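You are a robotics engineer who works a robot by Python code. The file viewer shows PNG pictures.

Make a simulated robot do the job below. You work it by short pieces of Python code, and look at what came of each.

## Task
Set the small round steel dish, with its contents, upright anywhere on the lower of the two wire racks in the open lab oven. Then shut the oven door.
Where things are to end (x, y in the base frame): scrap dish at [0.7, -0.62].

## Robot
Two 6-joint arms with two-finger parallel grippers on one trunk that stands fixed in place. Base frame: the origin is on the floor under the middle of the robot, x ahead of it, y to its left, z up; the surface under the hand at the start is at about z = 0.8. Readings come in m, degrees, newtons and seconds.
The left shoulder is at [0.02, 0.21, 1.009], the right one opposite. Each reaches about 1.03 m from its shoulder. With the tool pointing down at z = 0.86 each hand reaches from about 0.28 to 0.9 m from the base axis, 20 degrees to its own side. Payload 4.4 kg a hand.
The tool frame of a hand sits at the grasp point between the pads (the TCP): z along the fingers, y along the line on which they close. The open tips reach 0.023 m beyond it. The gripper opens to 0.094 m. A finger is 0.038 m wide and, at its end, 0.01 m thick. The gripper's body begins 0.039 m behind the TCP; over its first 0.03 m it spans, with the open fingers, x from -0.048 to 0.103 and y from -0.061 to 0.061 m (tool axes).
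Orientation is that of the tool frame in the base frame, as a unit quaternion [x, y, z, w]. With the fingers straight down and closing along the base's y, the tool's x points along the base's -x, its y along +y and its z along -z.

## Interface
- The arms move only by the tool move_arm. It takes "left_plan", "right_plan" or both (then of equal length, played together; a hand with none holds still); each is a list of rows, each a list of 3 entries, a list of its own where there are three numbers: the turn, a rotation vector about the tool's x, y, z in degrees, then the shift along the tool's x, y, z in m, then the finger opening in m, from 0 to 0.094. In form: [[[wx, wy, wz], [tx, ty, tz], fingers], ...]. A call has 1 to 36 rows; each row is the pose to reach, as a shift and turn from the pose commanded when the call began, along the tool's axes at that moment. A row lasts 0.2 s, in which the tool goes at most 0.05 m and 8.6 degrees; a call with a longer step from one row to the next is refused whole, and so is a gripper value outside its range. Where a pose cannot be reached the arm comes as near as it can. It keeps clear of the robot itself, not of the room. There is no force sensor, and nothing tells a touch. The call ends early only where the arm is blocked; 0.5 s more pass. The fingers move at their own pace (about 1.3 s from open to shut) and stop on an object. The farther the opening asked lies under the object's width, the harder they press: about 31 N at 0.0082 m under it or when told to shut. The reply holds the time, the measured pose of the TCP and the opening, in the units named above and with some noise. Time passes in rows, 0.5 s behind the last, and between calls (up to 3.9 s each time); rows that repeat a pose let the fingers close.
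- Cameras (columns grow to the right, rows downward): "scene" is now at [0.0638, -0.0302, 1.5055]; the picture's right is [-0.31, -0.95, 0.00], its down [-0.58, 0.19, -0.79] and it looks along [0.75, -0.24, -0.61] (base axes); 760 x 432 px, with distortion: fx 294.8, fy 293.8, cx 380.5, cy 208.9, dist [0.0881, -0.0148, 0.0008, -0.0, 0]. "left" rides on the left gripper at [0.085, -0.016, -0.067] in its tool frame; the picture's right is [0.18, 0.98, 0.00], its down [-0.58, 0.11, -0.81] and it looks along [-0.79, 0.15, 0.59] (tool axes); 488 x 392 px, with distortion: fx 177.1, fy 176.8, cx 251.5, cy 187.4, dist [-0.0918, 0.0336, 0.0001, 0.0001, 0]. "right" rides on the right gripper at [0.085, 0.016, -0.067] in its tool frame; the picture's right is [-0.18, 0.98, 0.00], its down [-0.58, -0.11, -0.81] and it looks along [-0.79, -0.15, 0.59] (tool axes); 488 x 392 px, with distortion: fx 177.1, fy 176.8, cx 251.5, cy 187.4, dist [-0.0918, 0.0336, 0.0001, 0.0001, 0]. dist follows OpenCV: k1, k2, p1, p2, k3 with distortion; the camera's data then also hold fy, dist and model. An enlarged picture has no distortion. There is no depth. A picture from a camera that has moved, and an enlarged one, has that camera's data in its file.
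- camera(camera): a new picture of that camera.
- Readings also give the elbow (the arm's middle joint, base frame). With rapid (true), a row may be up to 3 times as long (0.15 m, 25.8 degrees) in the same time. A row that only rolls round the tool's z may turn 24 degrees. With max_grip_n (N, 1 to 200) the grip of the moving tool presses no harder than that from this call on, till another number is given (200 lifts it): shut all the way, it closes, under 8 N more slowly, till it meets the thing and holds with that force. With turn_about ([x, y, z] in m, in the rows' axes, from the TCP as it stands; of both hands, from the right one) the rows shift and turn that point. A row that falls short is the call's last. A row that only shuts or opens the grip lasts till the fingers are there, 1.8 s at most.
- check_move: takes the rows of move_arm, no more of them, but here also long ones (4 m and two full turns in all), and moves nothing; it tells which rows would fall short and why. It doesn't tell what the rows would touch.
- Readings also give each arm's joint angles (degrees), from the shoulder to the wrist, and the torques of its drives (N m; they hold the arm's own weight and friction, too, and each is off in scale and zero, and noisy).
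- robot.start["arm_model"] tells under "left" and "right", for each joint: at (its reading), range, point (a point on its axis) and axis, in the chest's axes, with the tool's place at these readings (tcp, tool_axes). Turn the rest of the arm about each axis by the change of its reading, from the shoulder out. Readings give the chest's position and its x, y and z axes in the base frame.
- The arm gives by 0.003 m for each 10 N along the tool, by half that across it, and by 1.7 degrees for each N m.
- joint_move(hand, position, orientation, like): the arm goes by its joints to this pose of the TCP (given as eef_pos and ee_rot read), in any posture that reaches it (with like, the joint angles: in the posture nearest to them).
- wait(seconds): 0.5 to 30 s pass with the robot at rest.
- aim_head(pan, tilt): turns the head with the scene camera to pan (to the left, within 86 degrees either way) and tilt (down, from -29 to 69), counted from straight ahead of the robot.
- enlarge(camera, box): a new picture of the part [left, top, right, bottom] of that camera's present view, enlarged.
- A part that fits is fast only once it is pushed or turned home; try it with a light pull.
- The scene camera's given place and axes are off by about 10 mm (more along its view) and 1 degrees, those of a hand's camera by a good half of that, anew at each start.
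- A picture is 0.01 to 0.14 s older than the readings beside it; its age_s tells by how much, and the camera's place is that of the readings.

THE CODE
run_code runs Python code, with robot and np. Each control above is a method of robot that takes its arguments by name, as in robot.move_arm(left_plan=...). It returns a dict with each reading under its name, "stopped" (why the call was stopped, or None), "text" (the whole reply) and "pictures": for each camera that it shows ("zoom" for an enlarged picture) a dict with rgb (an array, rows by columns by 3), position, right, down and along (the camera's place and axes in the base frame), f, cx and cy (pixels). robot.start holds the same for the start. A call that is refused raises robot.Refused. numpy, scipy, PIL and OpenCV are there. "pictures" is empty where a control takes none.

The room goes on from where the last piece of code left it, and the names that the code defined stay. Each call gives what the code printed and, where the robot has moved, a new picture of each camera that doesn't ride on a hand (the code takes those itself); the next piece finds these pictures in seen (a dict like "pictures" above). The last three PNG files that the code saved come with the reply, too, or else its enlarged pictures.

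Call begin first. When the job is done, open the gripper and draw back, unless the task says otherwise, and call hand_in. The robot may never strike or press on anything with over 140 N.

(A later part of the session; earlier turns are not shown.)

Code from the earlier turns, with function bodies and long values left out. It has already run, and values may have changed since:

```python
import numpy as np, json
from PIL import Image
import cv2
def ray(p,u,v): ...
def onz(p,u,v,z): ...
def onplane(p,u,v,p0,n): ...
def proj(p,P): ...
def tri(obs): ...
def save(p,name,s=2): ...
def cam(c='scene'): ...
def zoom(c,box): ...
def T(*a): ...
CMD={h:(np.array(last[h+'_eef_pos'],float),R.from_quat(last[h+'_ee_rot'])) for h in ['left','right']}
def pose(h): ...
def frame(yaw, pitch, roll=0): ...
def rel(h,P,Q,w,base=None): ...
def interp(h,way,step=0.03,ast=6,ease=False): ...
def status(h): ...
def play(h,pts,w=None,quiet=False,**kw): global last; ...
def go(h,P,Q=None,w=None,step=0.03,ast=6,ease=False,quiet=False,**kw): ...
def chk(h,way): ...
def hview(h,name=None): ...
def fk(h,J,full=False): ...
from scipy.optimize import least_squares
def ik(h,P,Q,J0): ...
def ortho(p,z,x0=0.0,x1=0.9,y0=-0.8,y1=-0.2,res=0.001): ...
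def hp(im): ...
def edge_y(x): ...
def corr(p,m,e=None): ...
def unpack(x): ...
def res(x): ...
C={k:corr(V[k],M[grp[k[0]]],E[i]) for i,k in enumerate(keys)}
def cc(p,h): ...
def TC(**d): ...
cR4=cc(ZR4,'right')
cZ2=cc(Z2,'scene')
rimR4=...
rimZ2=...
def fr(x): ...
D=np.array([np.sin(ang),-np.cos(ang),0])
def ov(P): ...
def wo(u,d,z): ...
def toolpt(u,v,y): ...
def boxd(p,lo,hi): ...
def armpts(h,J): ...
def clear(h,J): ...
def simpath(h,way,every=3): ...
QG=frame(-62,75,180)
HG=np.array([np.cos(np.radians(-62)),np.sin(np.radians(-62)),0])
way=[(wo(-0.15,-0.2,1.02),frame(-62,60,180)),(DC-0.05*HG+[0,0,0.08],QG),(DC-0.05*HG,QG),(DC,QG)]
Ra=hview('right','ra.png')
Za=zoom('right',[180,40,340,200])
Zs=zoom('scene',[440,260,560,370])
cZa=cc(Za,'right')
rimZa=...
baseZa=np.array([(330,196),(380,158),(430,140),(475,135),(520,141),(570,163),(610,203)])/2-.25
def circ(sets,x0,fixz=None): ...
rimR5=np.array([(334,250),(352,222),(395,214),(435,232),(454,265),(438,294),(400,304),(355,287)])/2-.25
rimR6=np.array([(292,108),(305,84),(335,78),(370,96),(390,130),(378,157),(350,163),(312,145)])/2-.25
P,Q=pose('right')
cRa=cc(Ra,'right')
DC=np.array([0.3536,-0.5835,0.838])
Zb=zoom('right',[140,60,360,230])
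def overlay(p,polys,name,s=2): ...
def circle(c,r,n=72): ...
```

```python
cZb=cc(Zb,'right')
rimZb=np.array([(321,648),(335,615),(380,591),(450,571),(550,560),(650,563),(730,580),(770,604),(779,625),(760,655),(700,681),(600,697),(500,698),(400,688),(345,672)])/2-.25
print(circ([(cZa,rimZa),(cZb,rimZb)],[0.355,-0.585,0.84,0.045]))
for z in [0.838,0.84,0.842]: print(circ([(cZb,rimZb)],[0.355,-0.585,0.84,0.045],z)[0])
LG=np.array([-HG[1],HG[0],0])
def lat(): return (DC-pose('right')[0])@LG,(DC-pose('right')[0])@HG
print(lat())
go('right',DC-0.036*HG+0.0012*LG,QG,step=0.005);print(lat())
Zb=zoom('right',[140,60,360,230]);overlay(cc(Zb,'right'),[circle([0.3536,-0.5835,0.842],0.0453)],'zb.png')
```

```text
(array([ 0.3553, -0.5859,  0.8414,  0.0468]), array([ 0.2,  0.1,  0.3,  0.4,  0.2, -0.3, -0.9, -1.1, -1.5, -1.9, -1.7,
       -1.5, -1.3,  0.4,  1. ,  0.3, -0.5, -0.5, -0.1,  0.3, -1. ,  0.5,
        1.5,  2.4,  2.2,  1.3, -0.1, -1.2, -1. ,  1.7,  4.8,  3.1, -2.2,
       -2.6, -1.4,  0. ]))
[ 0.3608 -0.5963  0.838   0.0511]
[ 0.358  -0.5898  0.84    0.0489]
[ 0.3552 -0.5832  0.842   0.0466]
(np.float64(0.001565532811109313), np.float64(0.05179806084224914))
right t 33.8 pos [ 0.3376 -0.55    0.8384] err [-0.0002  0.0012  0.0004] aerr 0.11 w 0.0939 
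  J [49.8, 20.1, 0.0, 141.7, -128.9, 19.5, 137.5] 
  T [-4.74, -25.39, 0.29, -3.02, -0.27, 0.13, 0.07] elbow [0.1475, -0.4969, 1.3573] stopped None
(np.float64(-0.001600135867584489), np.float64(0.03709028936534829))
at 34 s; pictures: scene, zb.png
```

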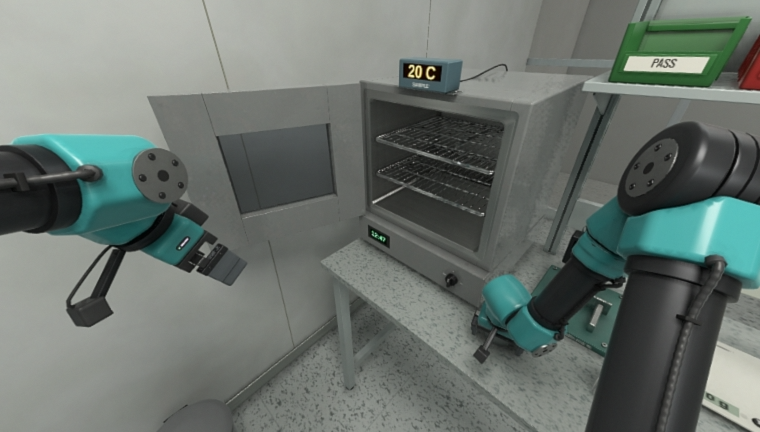

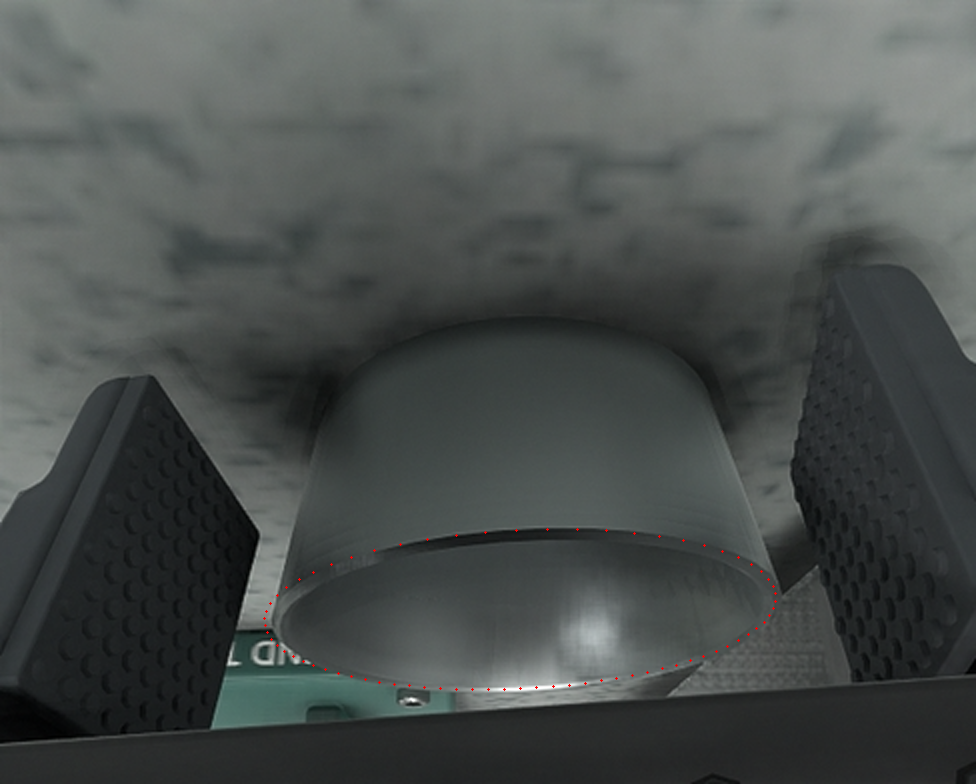

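```python
go('right',DC-0.018*HG+0.0004*LG,QG,step=0.004);print(lat())
Zb=zoom('right',[140,60,360,230]);overlay(cc(Zb,'right'),[circle([0.3543,-0.5831,0.842],0.045)],'zb1.png')
go('right',DC+0.001*HG+0.0006*LG,QG,step=0.004);print(lat())
Zb=zoom('right',[140,60,360,230]);overlay(cc(Zb,'right'),[circle([0.3543,-0.5831,0.842],0.045)],'zb.png')
```

```text
right t 35.2 pos [ 0.344  -0.5675  0.8363] err [-0.0015 -0.0001 -0.0017] aerr 0.13 w 0.0939 
  J [50.1, 20.7, 0.0, 139.4, -125.7, 18.5, 133.8] 
  T [-5.07, -25.44, 0.42, -3.64, -0.16, 0.15, 0.03] elbow [0.1528, -0.5006, 1.3496] stopped None
(np.float64(0.0009647518868714844), np.float64(0.01863408848848742))
right t 36.5 pos [ 0.3523 -0.5821  0.8377] err [-0.0023  0.002  -0.0003] aerr 0.13 w 0.0939 
  J [49.8, 21.3, 0.0, 137.0, -120.7, 17.6, 128.8] 
  T [-5.07, -26.76, 0.05, -4.01, -0.29, 0.11, 0.06] elbow [0.1526, -0.5056, 1.3479] stopped None
(np.float64(0.0004905716828163464), np.float64(0.0018464396616242266))
at 37 s; pictures: scene, zb1.png, zb.png
```

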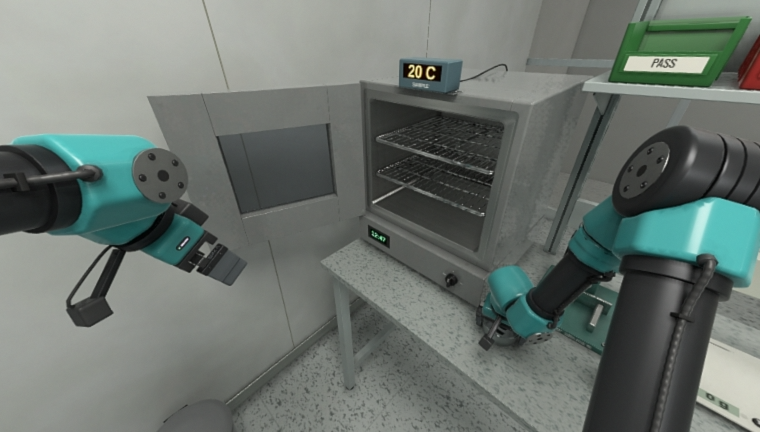

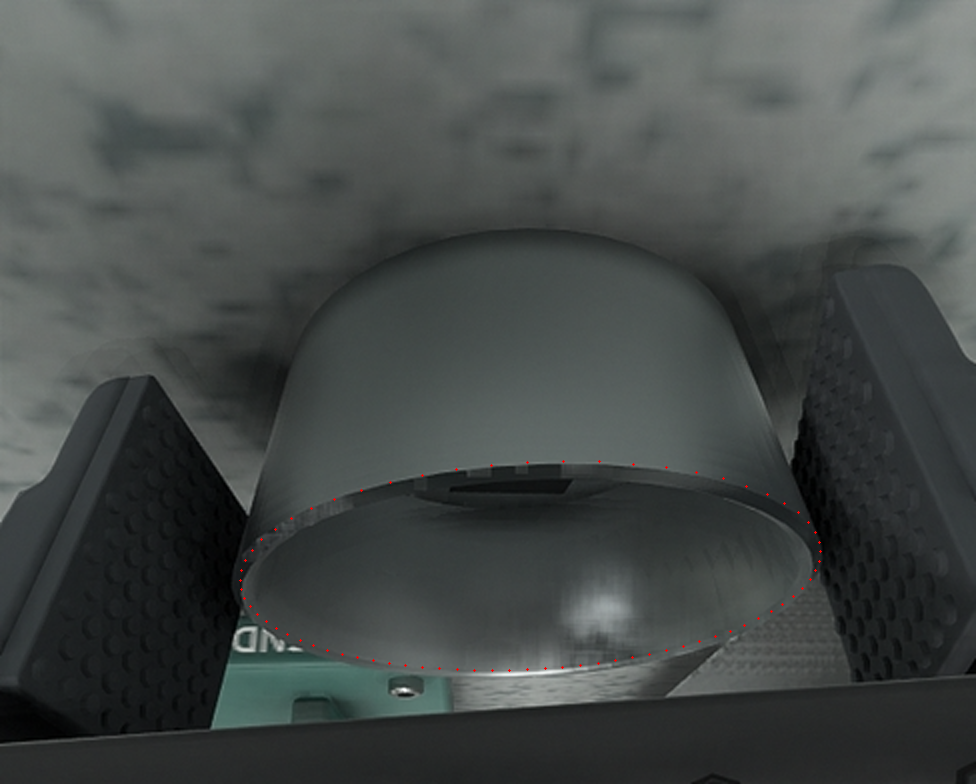

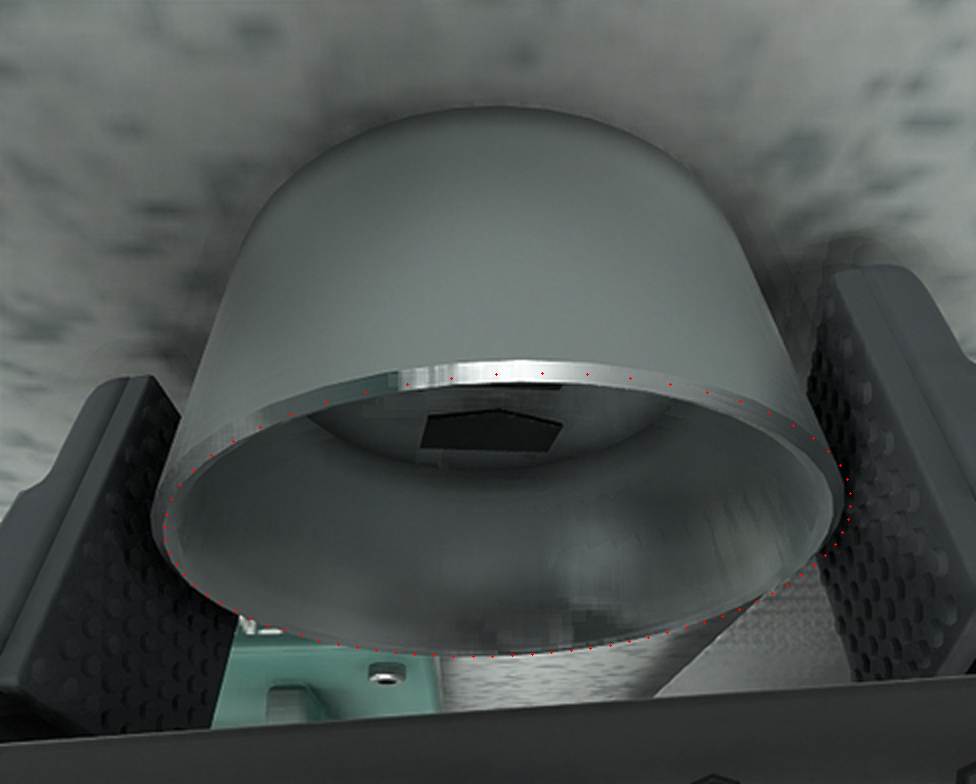

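```python
def grip(h,w,n=3,**kw): return play(h,[CMD[h]]*n,w=w,**kw)
grip('right',0.07,n=4,max_grip_n=15)
Zb=zoom('right',[140,60,360,230]);save(Zb,'zb1.png',1)
PG=pose('right')[0].copy()
go('right',CMD['right'][0]+[0,0,0.03],step=0.008,ease=True)
Zb=zoom('right',[140,60,360,230]);save(Zb,'zb.png',1)
```

```text
right t 37.9 pos [ 0.3523 -0.5821  0.8378] err [-0.0023  0.002  -0.0002] aerr 0.13 w 0.0893 
  J [49.8, 21.3, 0.0, 137.1, -120.6, 17.6, 128.7] 
  T [-5.06, -26.44, -0.08, -4.01, -0.17, 0.05, 0.0] elbow [0.1526, -0.5056, 1.3479] stopped None
right t 40.0 pos [ 0.3544 -0.5843  0.8693] err [-0.0002 -0.0002  0.0013] aerr 0.13 w 0.0893 
  J [46.8, 17.6, 0.0, 137.5, -106.8, 17.4, 117.1] 
  T [-5.25, -25.42, 0.28, -4.79, -0.24, 0.05, 0.01] elbow [0.1426, -0.4827, 1.3734] stopped None
at 40 s; pictures: scene, zb1.png, zb.png
```

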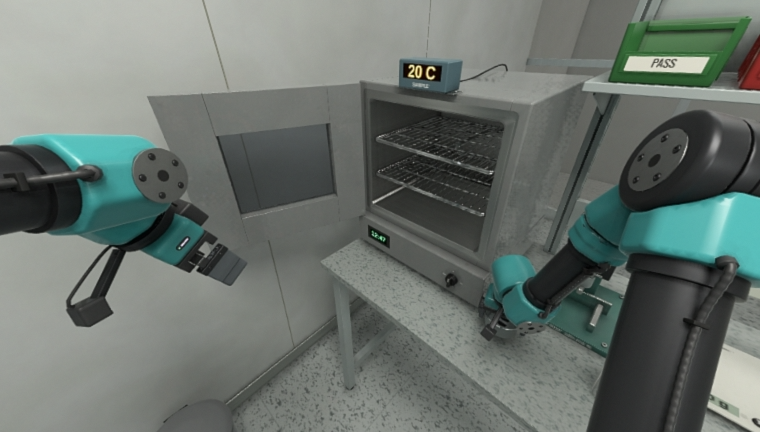

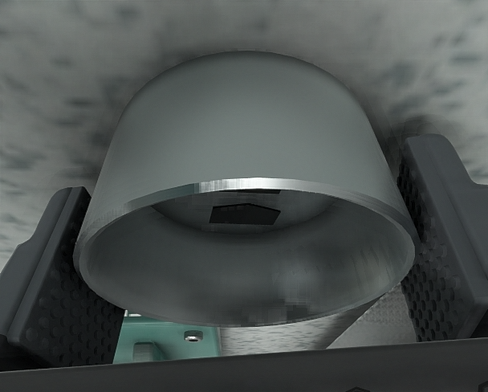

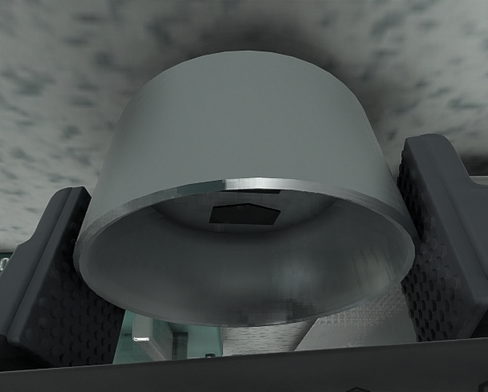

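```python
way=[(wo(-0.29,-0.12,0.89),QG),(wo(-0.2,-0.175,0.89),QG),(wo(0.03,-0.175,0.885),QG)]
simpath('right',way)
play('right',interp('right',way,step=0.015))
Rc=hview('right','rc.png');Zs=zoom('scene',[300,200,480,350]);save(Zs,'zs.png',2)
```

```text
0 [ 0.3592 -0.564   0.8753] [  44.   17.  139. -106.   19.  119.]
3 [ 0.3865 -0.5046  0.89  ] [  35.   16.  142. -100.   23.  122.]
6 [ 0.4405 -0.4468  0.89  ] [ 23.  20. 139. -92.  27. 125.]
9 [ 0.5236 -0.4238  0.8881] [ 15.  27. 128. -78.  30. 117.]
12 [ 0.6067 -0.4007  0.8862] [ 10.  35. 115. -65.  35. 107.]
14 [ 0.6621 -0.3853  0.885 ] [  7.  40. 104. -58.  39. 101.]
{'oven': (0.052, 'flange'), 'knob': (0.109, 'flange'), 'tester': (0.112, 'flange'), 'table': (0.132, 'flange'), 'beaker': (0.133, 'foreend')}
right t 46.1 pos [ 0.6617 -0.3837  0.8849] err [-0.0004  0.0016 -0.0001] aerr 0.13 w 0.0893 
  J [6.6, 39.9, 0.0, 104.5, -57.7, 38.7, 101.6] 
  T [-10.83, -32.97, 0.23, -7.7, -0.93, -0.07, 0.05] elbow [0.3482, -0.359, 1.3071] stopped None
at 46 s; pictures: scene, rc.png, zs.png
```

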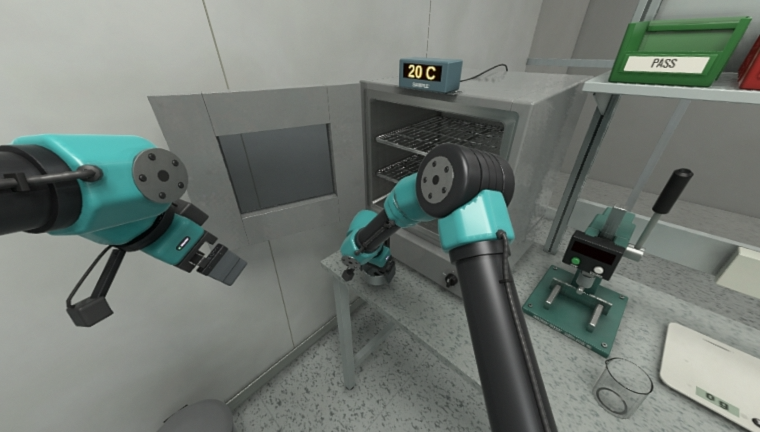

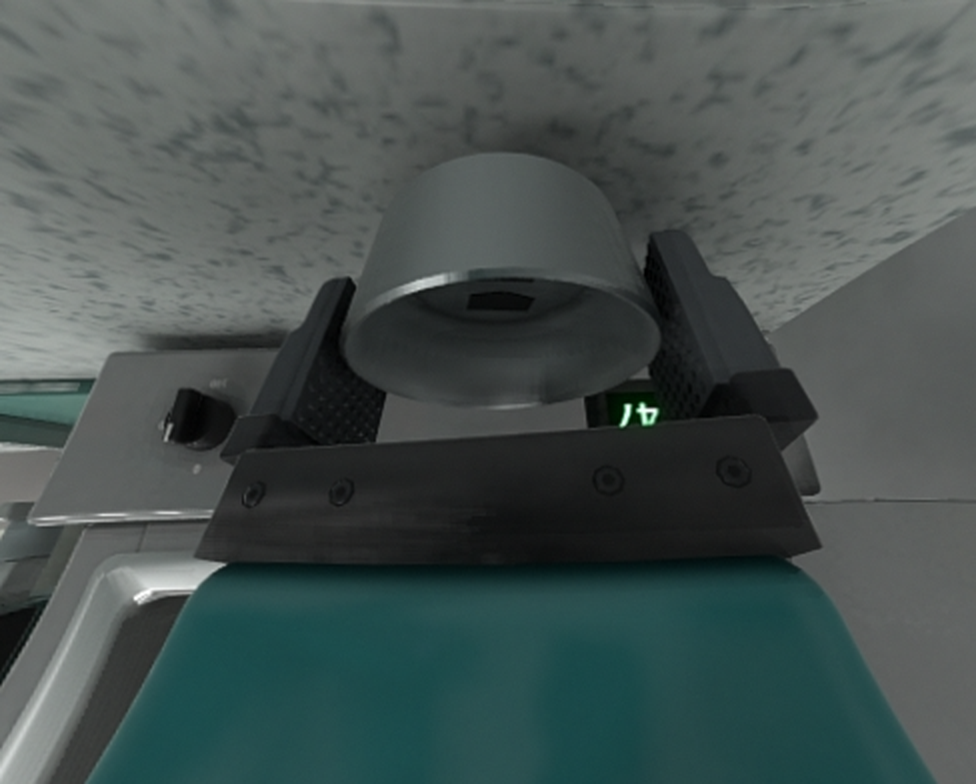

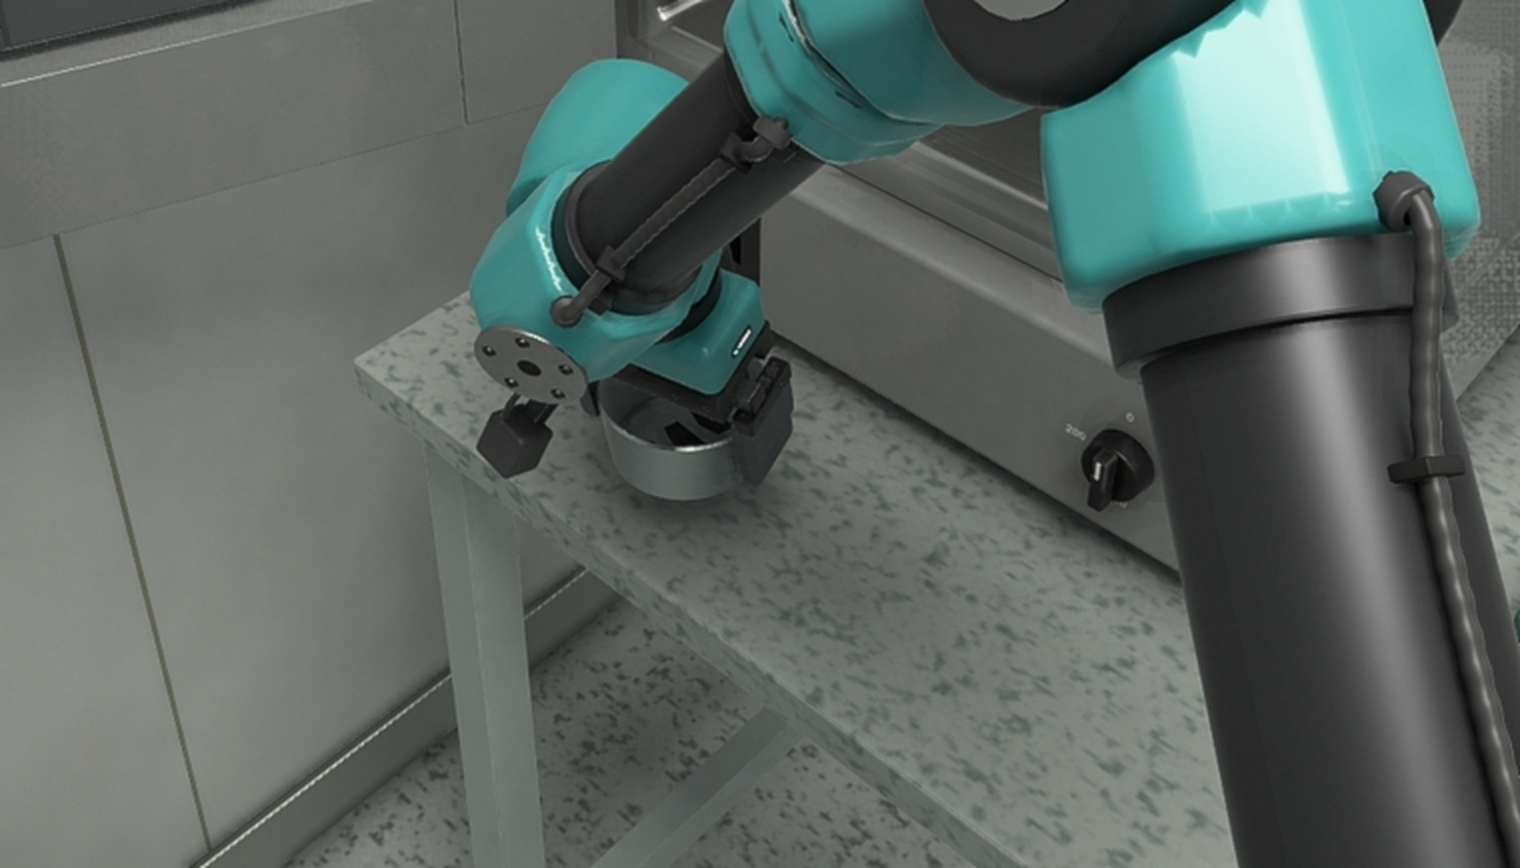

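```python
cZs=cc(Zs,'scene');cRc=cc(Rc,'right')
for p,u,v in [(cZs,357,360),(cZs,800,700),(cZs,1025,865),(cRc,500,6),(cRc,850,9),(C['R2'],500,102),(C['R2'],700,104)]: print(ov(onz(p,u/2-.25,v/2-.25,0.802)))
J0=[-1.0, 25.6, 0.0, 129.9, -116.6, 81.2, 148.5]
for hd in [-74.5,-68,-60]:
  for u in [0.0,0.03,0.07]:
    o=[]
    for d,z in [(-0.18,0.833),(-0.25,0.833),(-0.25,0.92)]:
        J,e=ik('right',wo(u,d,z),frame(hd,9,180),J0);o.append(f"{np.round(J[[0,1,3,4,5,6]])} {e:.3f}")
    print(hd,u,*o)
for hd in [-74.5,-68,-60]:
    J,e=ik('right',wo(0.004,0.055,1.13),frame(hd,9,180),J0);print(hd,np.round(J),clear('right',J))
```

```text
[ 0.2577 -0.2234  0.802 ]
[-0.1004 -0.2256  0.802 ]
[-0.23   -0.2234  0.802 ]
[ 0.0298 -0.2248  0.802 ]
[ 0.1285 -0.2251  0.802 ]
[-0.3355 -0.2241  0.802 ]
[-0.1844 -0.2246  0.802 ]
-74.5 0.0 [   9.   57.  115. -116.   97.  168.] 0.000 [   2.   59.  118. -108.  100.  172.] 0.001 [  -1.   50.  122. -106.   98.  166.] 0.000
-74.5 0.03 [   8.   59.  110. -115.   96.  165.] 0.000 [   1.   61.  113. -108.   98.  169.] 0.000 [  -2.   52.  116. -105.   97.  163.] 0.000
-74.5 0.07 [   7.   62.  102. -114.   94.  160.] 0.000 [   0.   63.  106. -107.   97.  164.] 0.000 [  -3.   54.  109. -105.   96.  158.] 0.000
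-68 0.0 [  11.   56.  118. -124.   96.  168.] 0.000 [   4.   58.  121. -116.   99.  172.] 0.000 [   0.   48.  124. -113.   97.  166.] 0.000
-68 0.03 [  10.   58.  113. -123.   95.  165.] 0.000 [   3.   60.  116. -115.   98.  169.] 0.000 [  -1.   50.  119. -113.   96.  163.] 0.000
-68 0.07 [   8.   60.  105. -121.   92.  160.] 0.000 [   2.   62.  109. -115.   96.  164.] 0.000 [  -2.   53.  112. -112.   94.  158.] 0.000
-60 0.0 [  14.   55.  120. -134.   95.  167.] 0.000 [   6.   57.  124. -126.   99.  171.] 0.000 [   3.   47.  128. -123.   96.  165.] 0.000
-60 0.03 [  12.   57.  115. -133.   93.  164.] 0.000 [   5.   58.  119. -125.   97.  168.] 0.000 [   2.   49.  123. -122.   94.  163.] 0.000
-60 0.07 [  10.   59.  109. -131.   90.  161.] 0.000 [   4.   60.  112. -124.   94.  164.] 0.000 [   0.   51.  116. -121.   92.  159.] 0.000
-74.5 [  18.   34.    0.   93. -120.   71.  130.] {'oven': (-0.036, 'flange'), 'knob': (0.17, 'foreend'), 'tester': (0.236, 'fore'), 'table': (0.242, 'foreend'), 'beaker': (0.308, 'upper')}
-68 [  20.   32.    0.   96. -126.   65.  132.] {'oven': (-0.037, 'flange'), 'knob': (0.162, 'foreend'), 'tester': (0.222, 'fore'), 'table': (0.244, 'foreend'), 'beaker': (0.308, 'upper')}
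-60 [  22.   30.    0.   98. -135.   58.  136.] {'oven': (-0.04, 'flange'), 'knob': (0.155, 'foreend'), 'tester': (0.203, 'fore'), 'table': (0.247, 'foreend'), 'beaker': (0.308, 'upper')}
at 46 s; pictures: none, as the robot has not moved
```

```python
P1=wo(0.04,-0.176,0.8375)
go('right',P1+[0,0,0.008],QG,step=0.01,ease=True)
e=pose('right')[0]-CMD['right'][0]
go('right',P1-[0,0,e[2]*0.5],QG,step=0.002)
Rd=hview('right','rd.png');Zs=zoom('scene',[320,230,440,330]);save(Zs,'zs.png',1.5)
```

```text
right t 48.2 pos [ 0.6716 -0.3813  0.8447] err [ 0.0001  0.0004 -0.0008] aerr 0.13 w 0.0893 
  J [7.8, 44.0, 0.0, 103.4, -61.7, 36.6, 105.3] 
  T [-11.68, -34.13, -0.03, -7.45, -0.84, -0.04, 0.06] elbow [0.3724, -0.3591, 1.2805] stopped None
right t 49.3 pos [ 0.6707 -0.3828  0.8367] err [-0.0008 -0.0011 -0.0012] aerr 0.13 w 0.0893 
  J [8.2, 44.5, 0.0, 103.6, -62.7, 36.1, 106.2] 
  T [-11.71, -33.94, 0.01, -7.03, -0.66, 0.07, -0.03] elbow [0.3717, -0.3631, 1.2812] stopped None
at 49 s; pictures: scene, rd.png, zs.png
```

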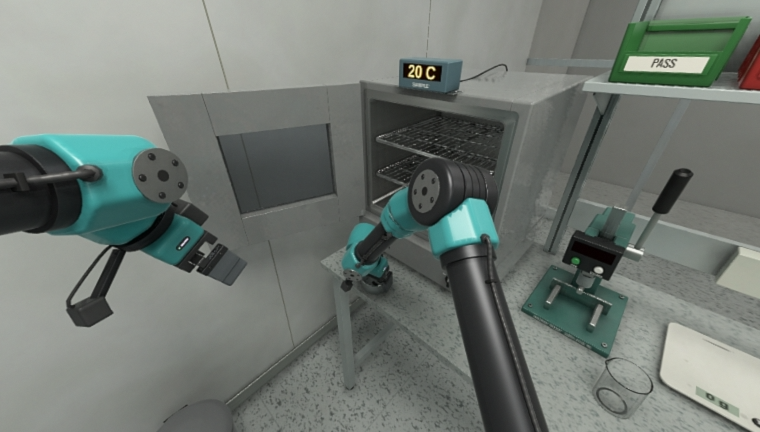

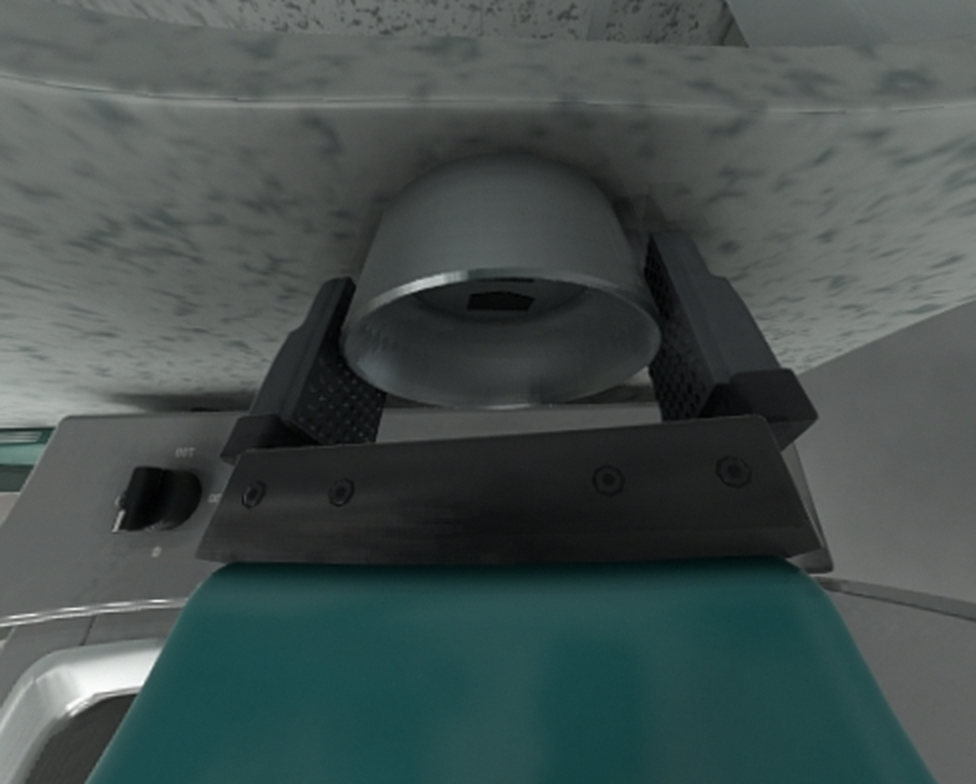

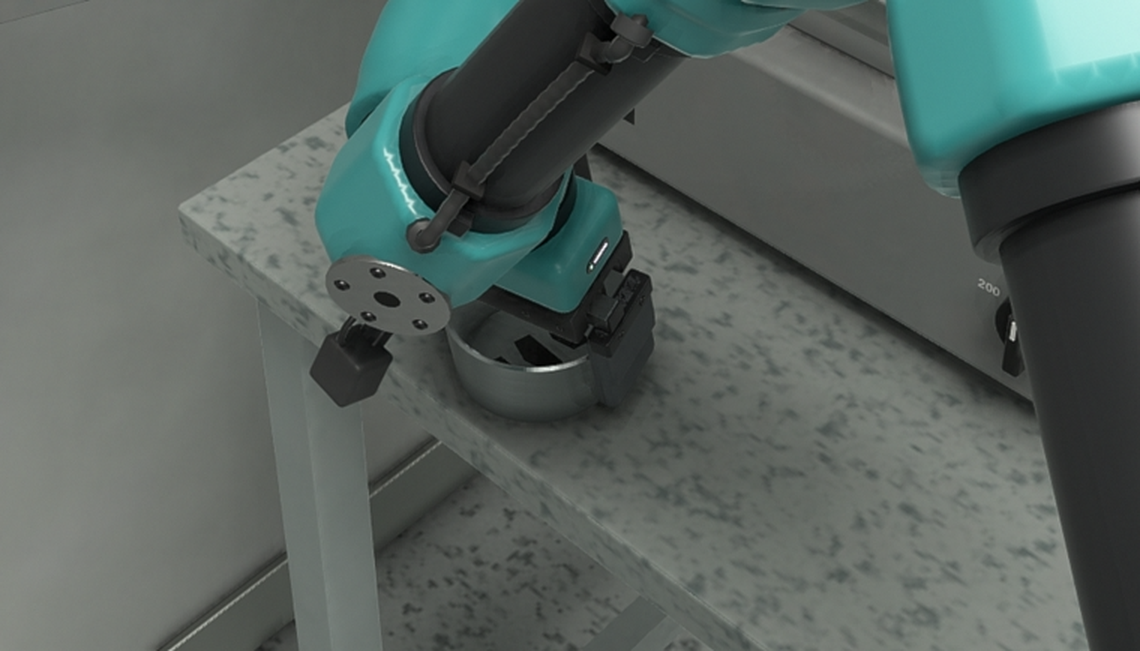

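```python
grip('right',0.094,n=4)
Zb=zoom('right',[140,60,360,230]);save(Zb,'zb1.png',1)
go('right',CMD['right'][0]+[0,0,0.06],step=0.006,ease=True)
Re=hview('right','re.png');Ze=zoom('right',[150,0,350,170]);overlay(cc(Ze,'right'),[circle([0.6718,-0.3842,0.842],0.045)],'ze.png')
```

```text
right t 50.4 pos [ 0.6706 -0.3819  0.8356] err [-0.0009 -0.0002 -0.0023] aerr 0.13 w 0.094 
  J [8.3, 44.6, 0.0, 103.6, -62.8, 36.0, 106.3] 
  T [-11.56, -33.72, 0.16, -7.34, -0.73, 0.02, 0.02] elbow [0.3754, -0.362, 1.2781] stopped None
right t 54.5 pos [ 0.671  -0.3821  0.8965] err [-0.0005 -0.0004 -0.0014] aerr 0.13 w 0.094 
  J [5.7, 39.9, 0.0, 102.3, -55.0, 40.4, 99.1] 
  T [-11.48, -31.64, 0.09, -8.56, -0.81, -0.03, -0.01] elbow [0.3516, -0.3543, 1.3075] stopped None
at 55 s; pictures: scene, zb1.png, re.png, ze.png
```

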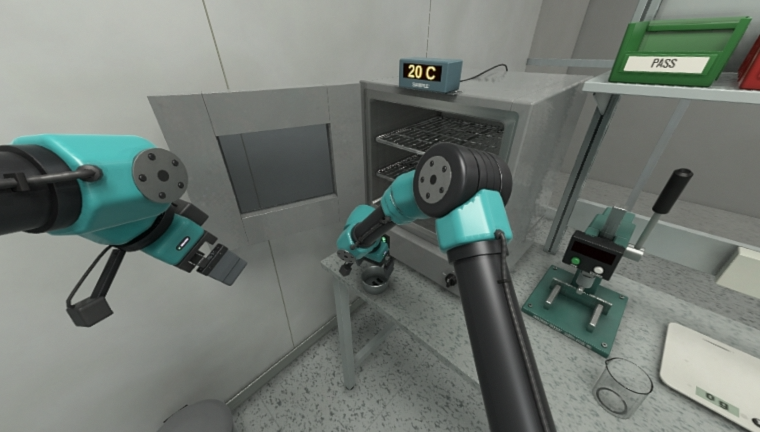

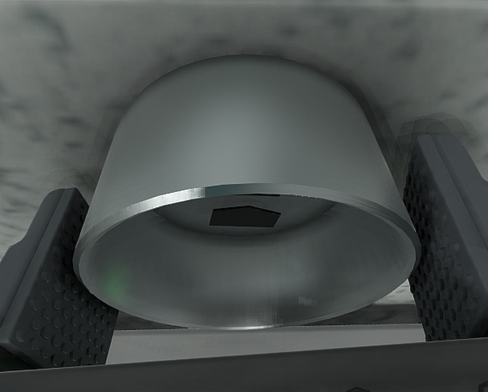

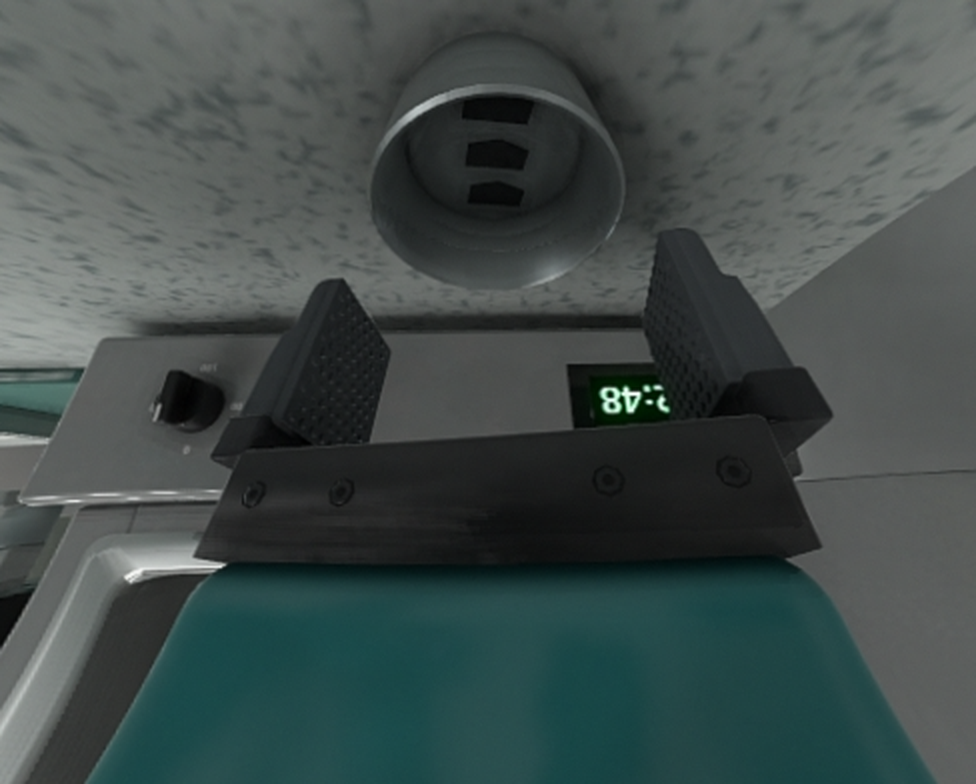

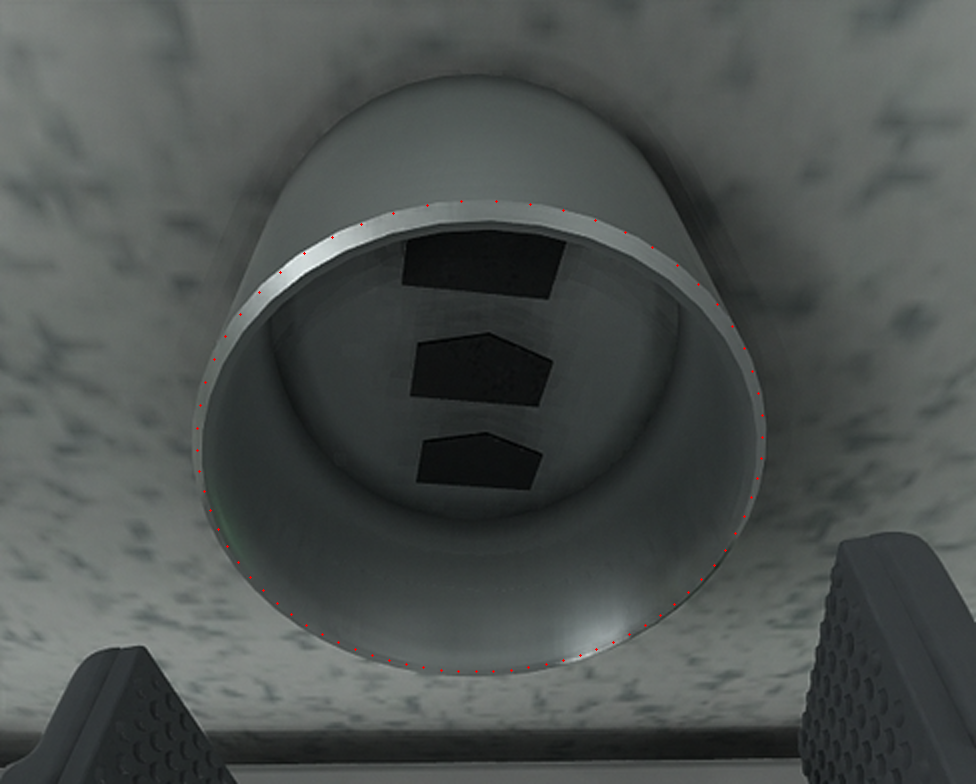

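```python
D2=np.array([0.6718,-0.3842,0.833]);print(ov(D2))
Q2=frame(-74.5,10,180);u2,d2,_=ov(D2)
way=[(wo(u2,-0.22,0.94),frame(-66,60,180)),(wo(u2,-0.26,0.93),Q2),(wo(u2,-0.255,0.85),Q2)]
simpath('right',way)
play('right',interp('right',way,step=0.02,ast=5))
Rf=hview('right','rf.png');Zs=zoom('scene',[270,210,440,350]);save(Zs,'zs.png',2)
```

```text
[ 0.0396 -0.1735  0.833 ]
0 [ 0.6675 -0.3676  0.9119] [  4.  39. 106. -64.  42. 109.]
3 [ 0.6582 -0.3351  0.9389] [ -0.  38. 112. -83.  52. 133.]
6 [ 0.6546 -0.3223  0.9356] [ -2.  42. 115. -95.  67. 147.]
9 [ 0.6511 -0.3094  0.9322] [  -3.   47.  116. -101.   85.  157.]
12 [ 0.6491 -0.3025  0.9033] [  -3.   54.  114. -105.   97.  163.]
14 [ 0.65   -0.3057  0.85  ] [  -0.   59.  113. -106.   97.  167.]
{'oven': (0.14, 'flange'), 'knob': (0.211, 'flange'), 'tester': (0.317, 'elbow'), 'table': (0.107, 'flange'), 'beaker': (0.329, 'upper')}
right t 59.0 pos [ 0.6497 -0.3035  0.8493] err [-0.0003  0.0022 -0.0007] aerr 0.15 w 0.094 
  J [-0.6, 59.1, 0.0, 112.7, -106.0, 97.2, 166.7] 
  T [-12.62, -33.34, 0.09, -4.2, -0.51, 1.04, 0.05] elbow [0.4417, -0.2742, 1.2039] stopped None
at 59 s; pictures: scene, rf.png, zs.png
```

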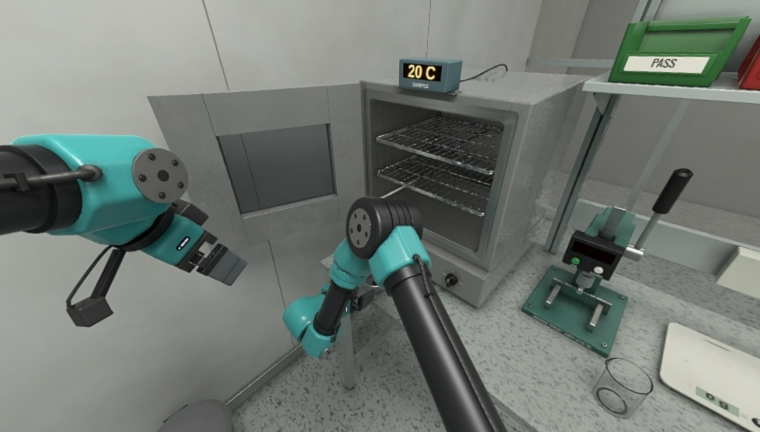

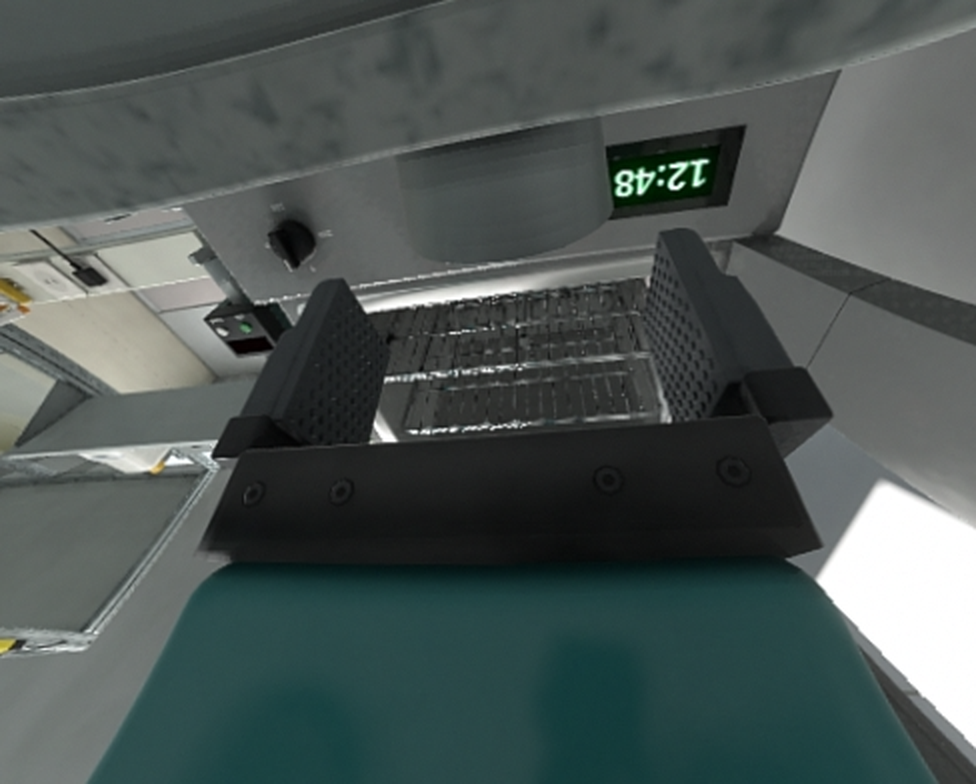

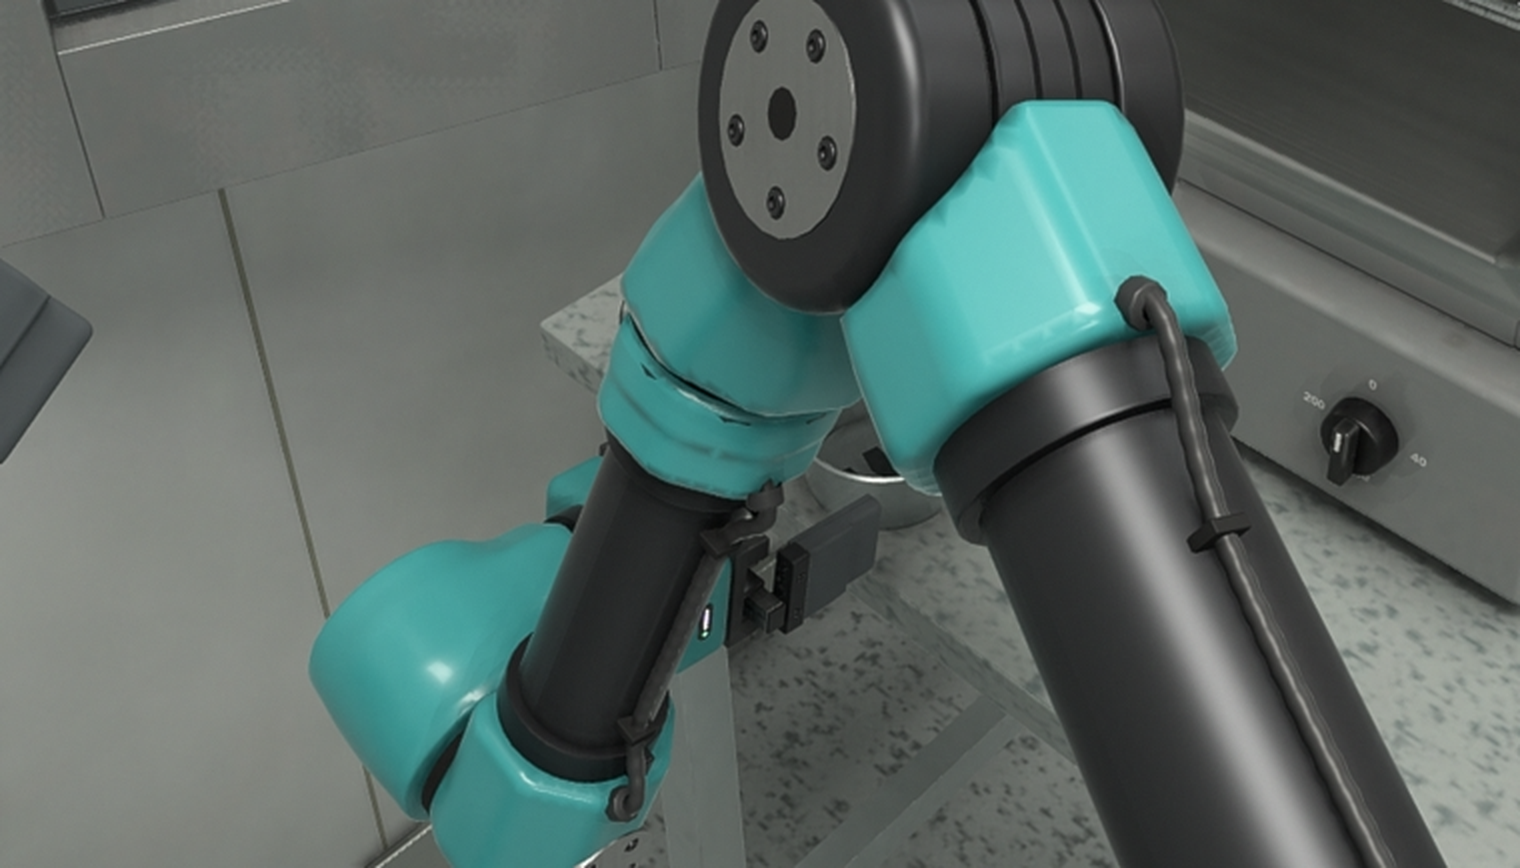

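```python
cRf=cc(Rf,'right')
for u,v in [(500,133),(700,95),(300,178),(300,45),(100,92)]: print(ov(onplane(cRf,u/2-.25,v/2-.25,wo(0,-0.2245,0),D)))
def ovp(): return ov(pose('right')[0])
go('right',wo(u2,-0.245,0.834),Q2,step=0.008);print(ovp()-[u2,d2,0])
go('right',wo(u2,-0.225,0.834),Q2,step=0.005);print(ovp()-[u2,d2,0])
Zb=zoom('right',[140,60,360,230]);overlay(cc(Zb,'right'),[circle([0.6718,-0.3842,0.8425],0.045)],'zb.png')
```

```text
[ 0.0459 -0.2245  0.7988]
[ 0.0976 -0.2245  0.7983]
[-0.0155 -0.2245  0.7991]
[ 0.0013 -0.2245  0.772 ]
[-0.0565 -0.2245  0.7721]
right t 60.2 pos [ 0.6501 -0.3147  0.8321] err [-0.0026  0.0006 -0.0019] aerr 0.09 w 0.094 
  J [1.1, 60.5, 0.0, 111.8, -107.6, 97.1, 167.3] 
  T [-12.0, -33.82, 0.2, -4.71, -0.61, 1.19, 0.08] elbow [0.4503, -0.2859, 1.1875] stopped None
[-0.0023 -0.0728  0.8321]
right t 61.3 pos [ 0.6573 -0.3331  0.8352] err [-0.0007  0.0015  0.0012] aerr 0.17 w 0.094 
  J [3.1, 60.0, 0.0, 110.9, -109.7, 96.4, 166.0] 
  T [-12.45, -34.26, 0.09, -4.48, -0.64, 1.06, -0.01] elbow [0.4449, -0.3005, 1.1866] stopped None
[-0.0003 -0.0531  0.8352]
at 61 s; pictures: scene, zb.png
```

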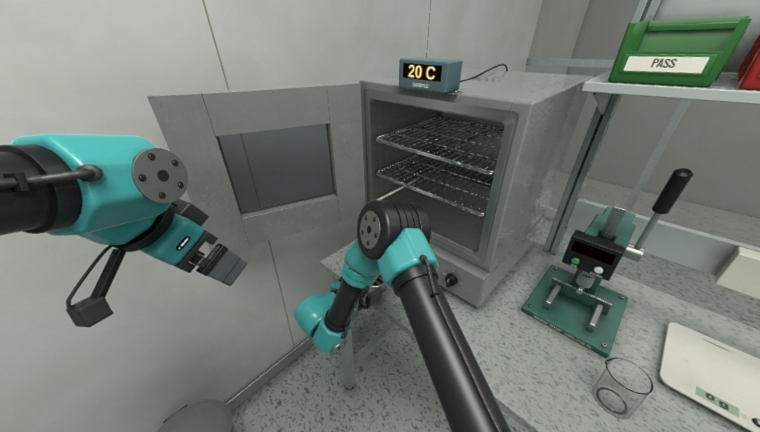

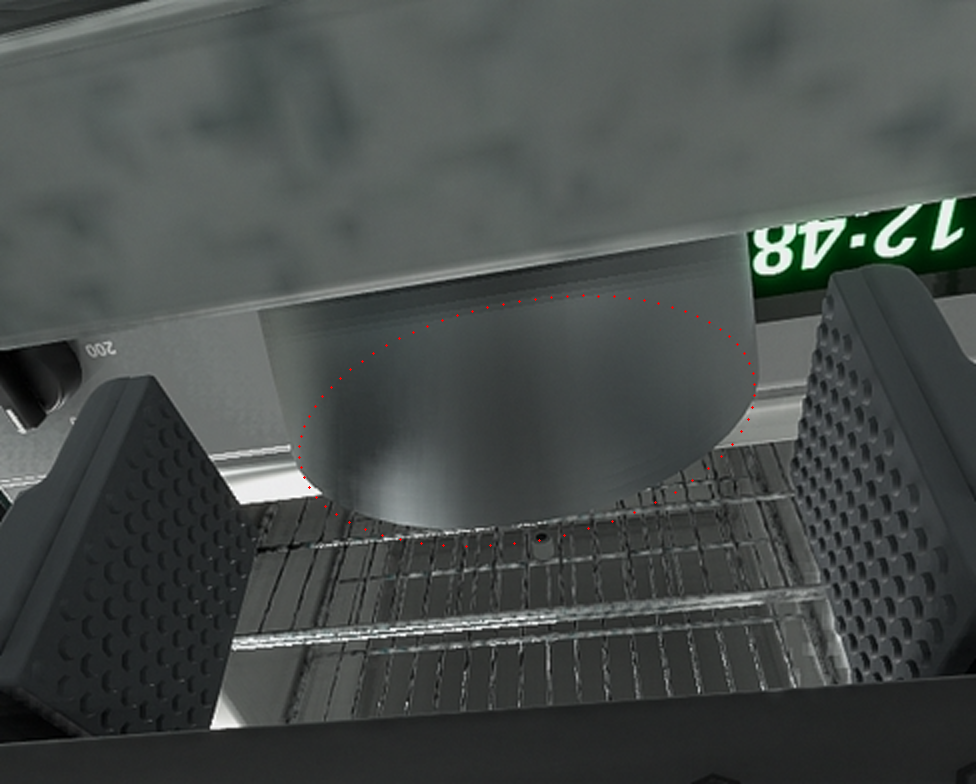

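```python
go('right',wo(u2+0.0005,d2-0.03,0.832),Q2,step=0.004);print(ovp()-[u2,d2,0])
go('right',wo(u2+0.0005,d2-0.010,0.832),Q2,step=0.004);print(ovp()-[u2,d2,0])
Zb=zoom('right',[140,60,360,230]);overlay(cc(Zb,'right'),[circle([0.6718,-0.3842,0.840],0.045)],'zb.png')
Zs=zoom('scene',[320,250,420,330]);save(Zs,'zs.png',1.5)
```

```text
right t 62.9 pos [ 0.6637 -0.354   0.8301] err [-0.0006  0.0012 -0.0019] aerr 0.09 w 0.094 
  J [5.2, 59.9, 0.0, 109.6, -111.9, 95.5, 164.9] 
  T [-12.1, -34.12, 0.23, -4.69, -0.62, 1.11, 0.06] elbow [0.4439, -0.3142, 1.1807] stopped None
[ 0.0003 -0.0313  0.8301]
right t 64.2 pos [ 0.6684 -0.3752  0.8305] err [-0.0012 -0.0008 -0.0015] aerr 0.22 w 0.094 
  J [7.3, 59.5, 0.0, 108.5, -114.0, 94.6, 163.7] 
  T [-12.91, -34.65, 0.01, -4.45, -0.65, 1.03, 0.02] elbow [0.4422, -0.331, 1.1811] stopped None
[-0.0009 -0.0096  0.8305]
at 64 s; pictures: scene, zb.png, zs.png
```

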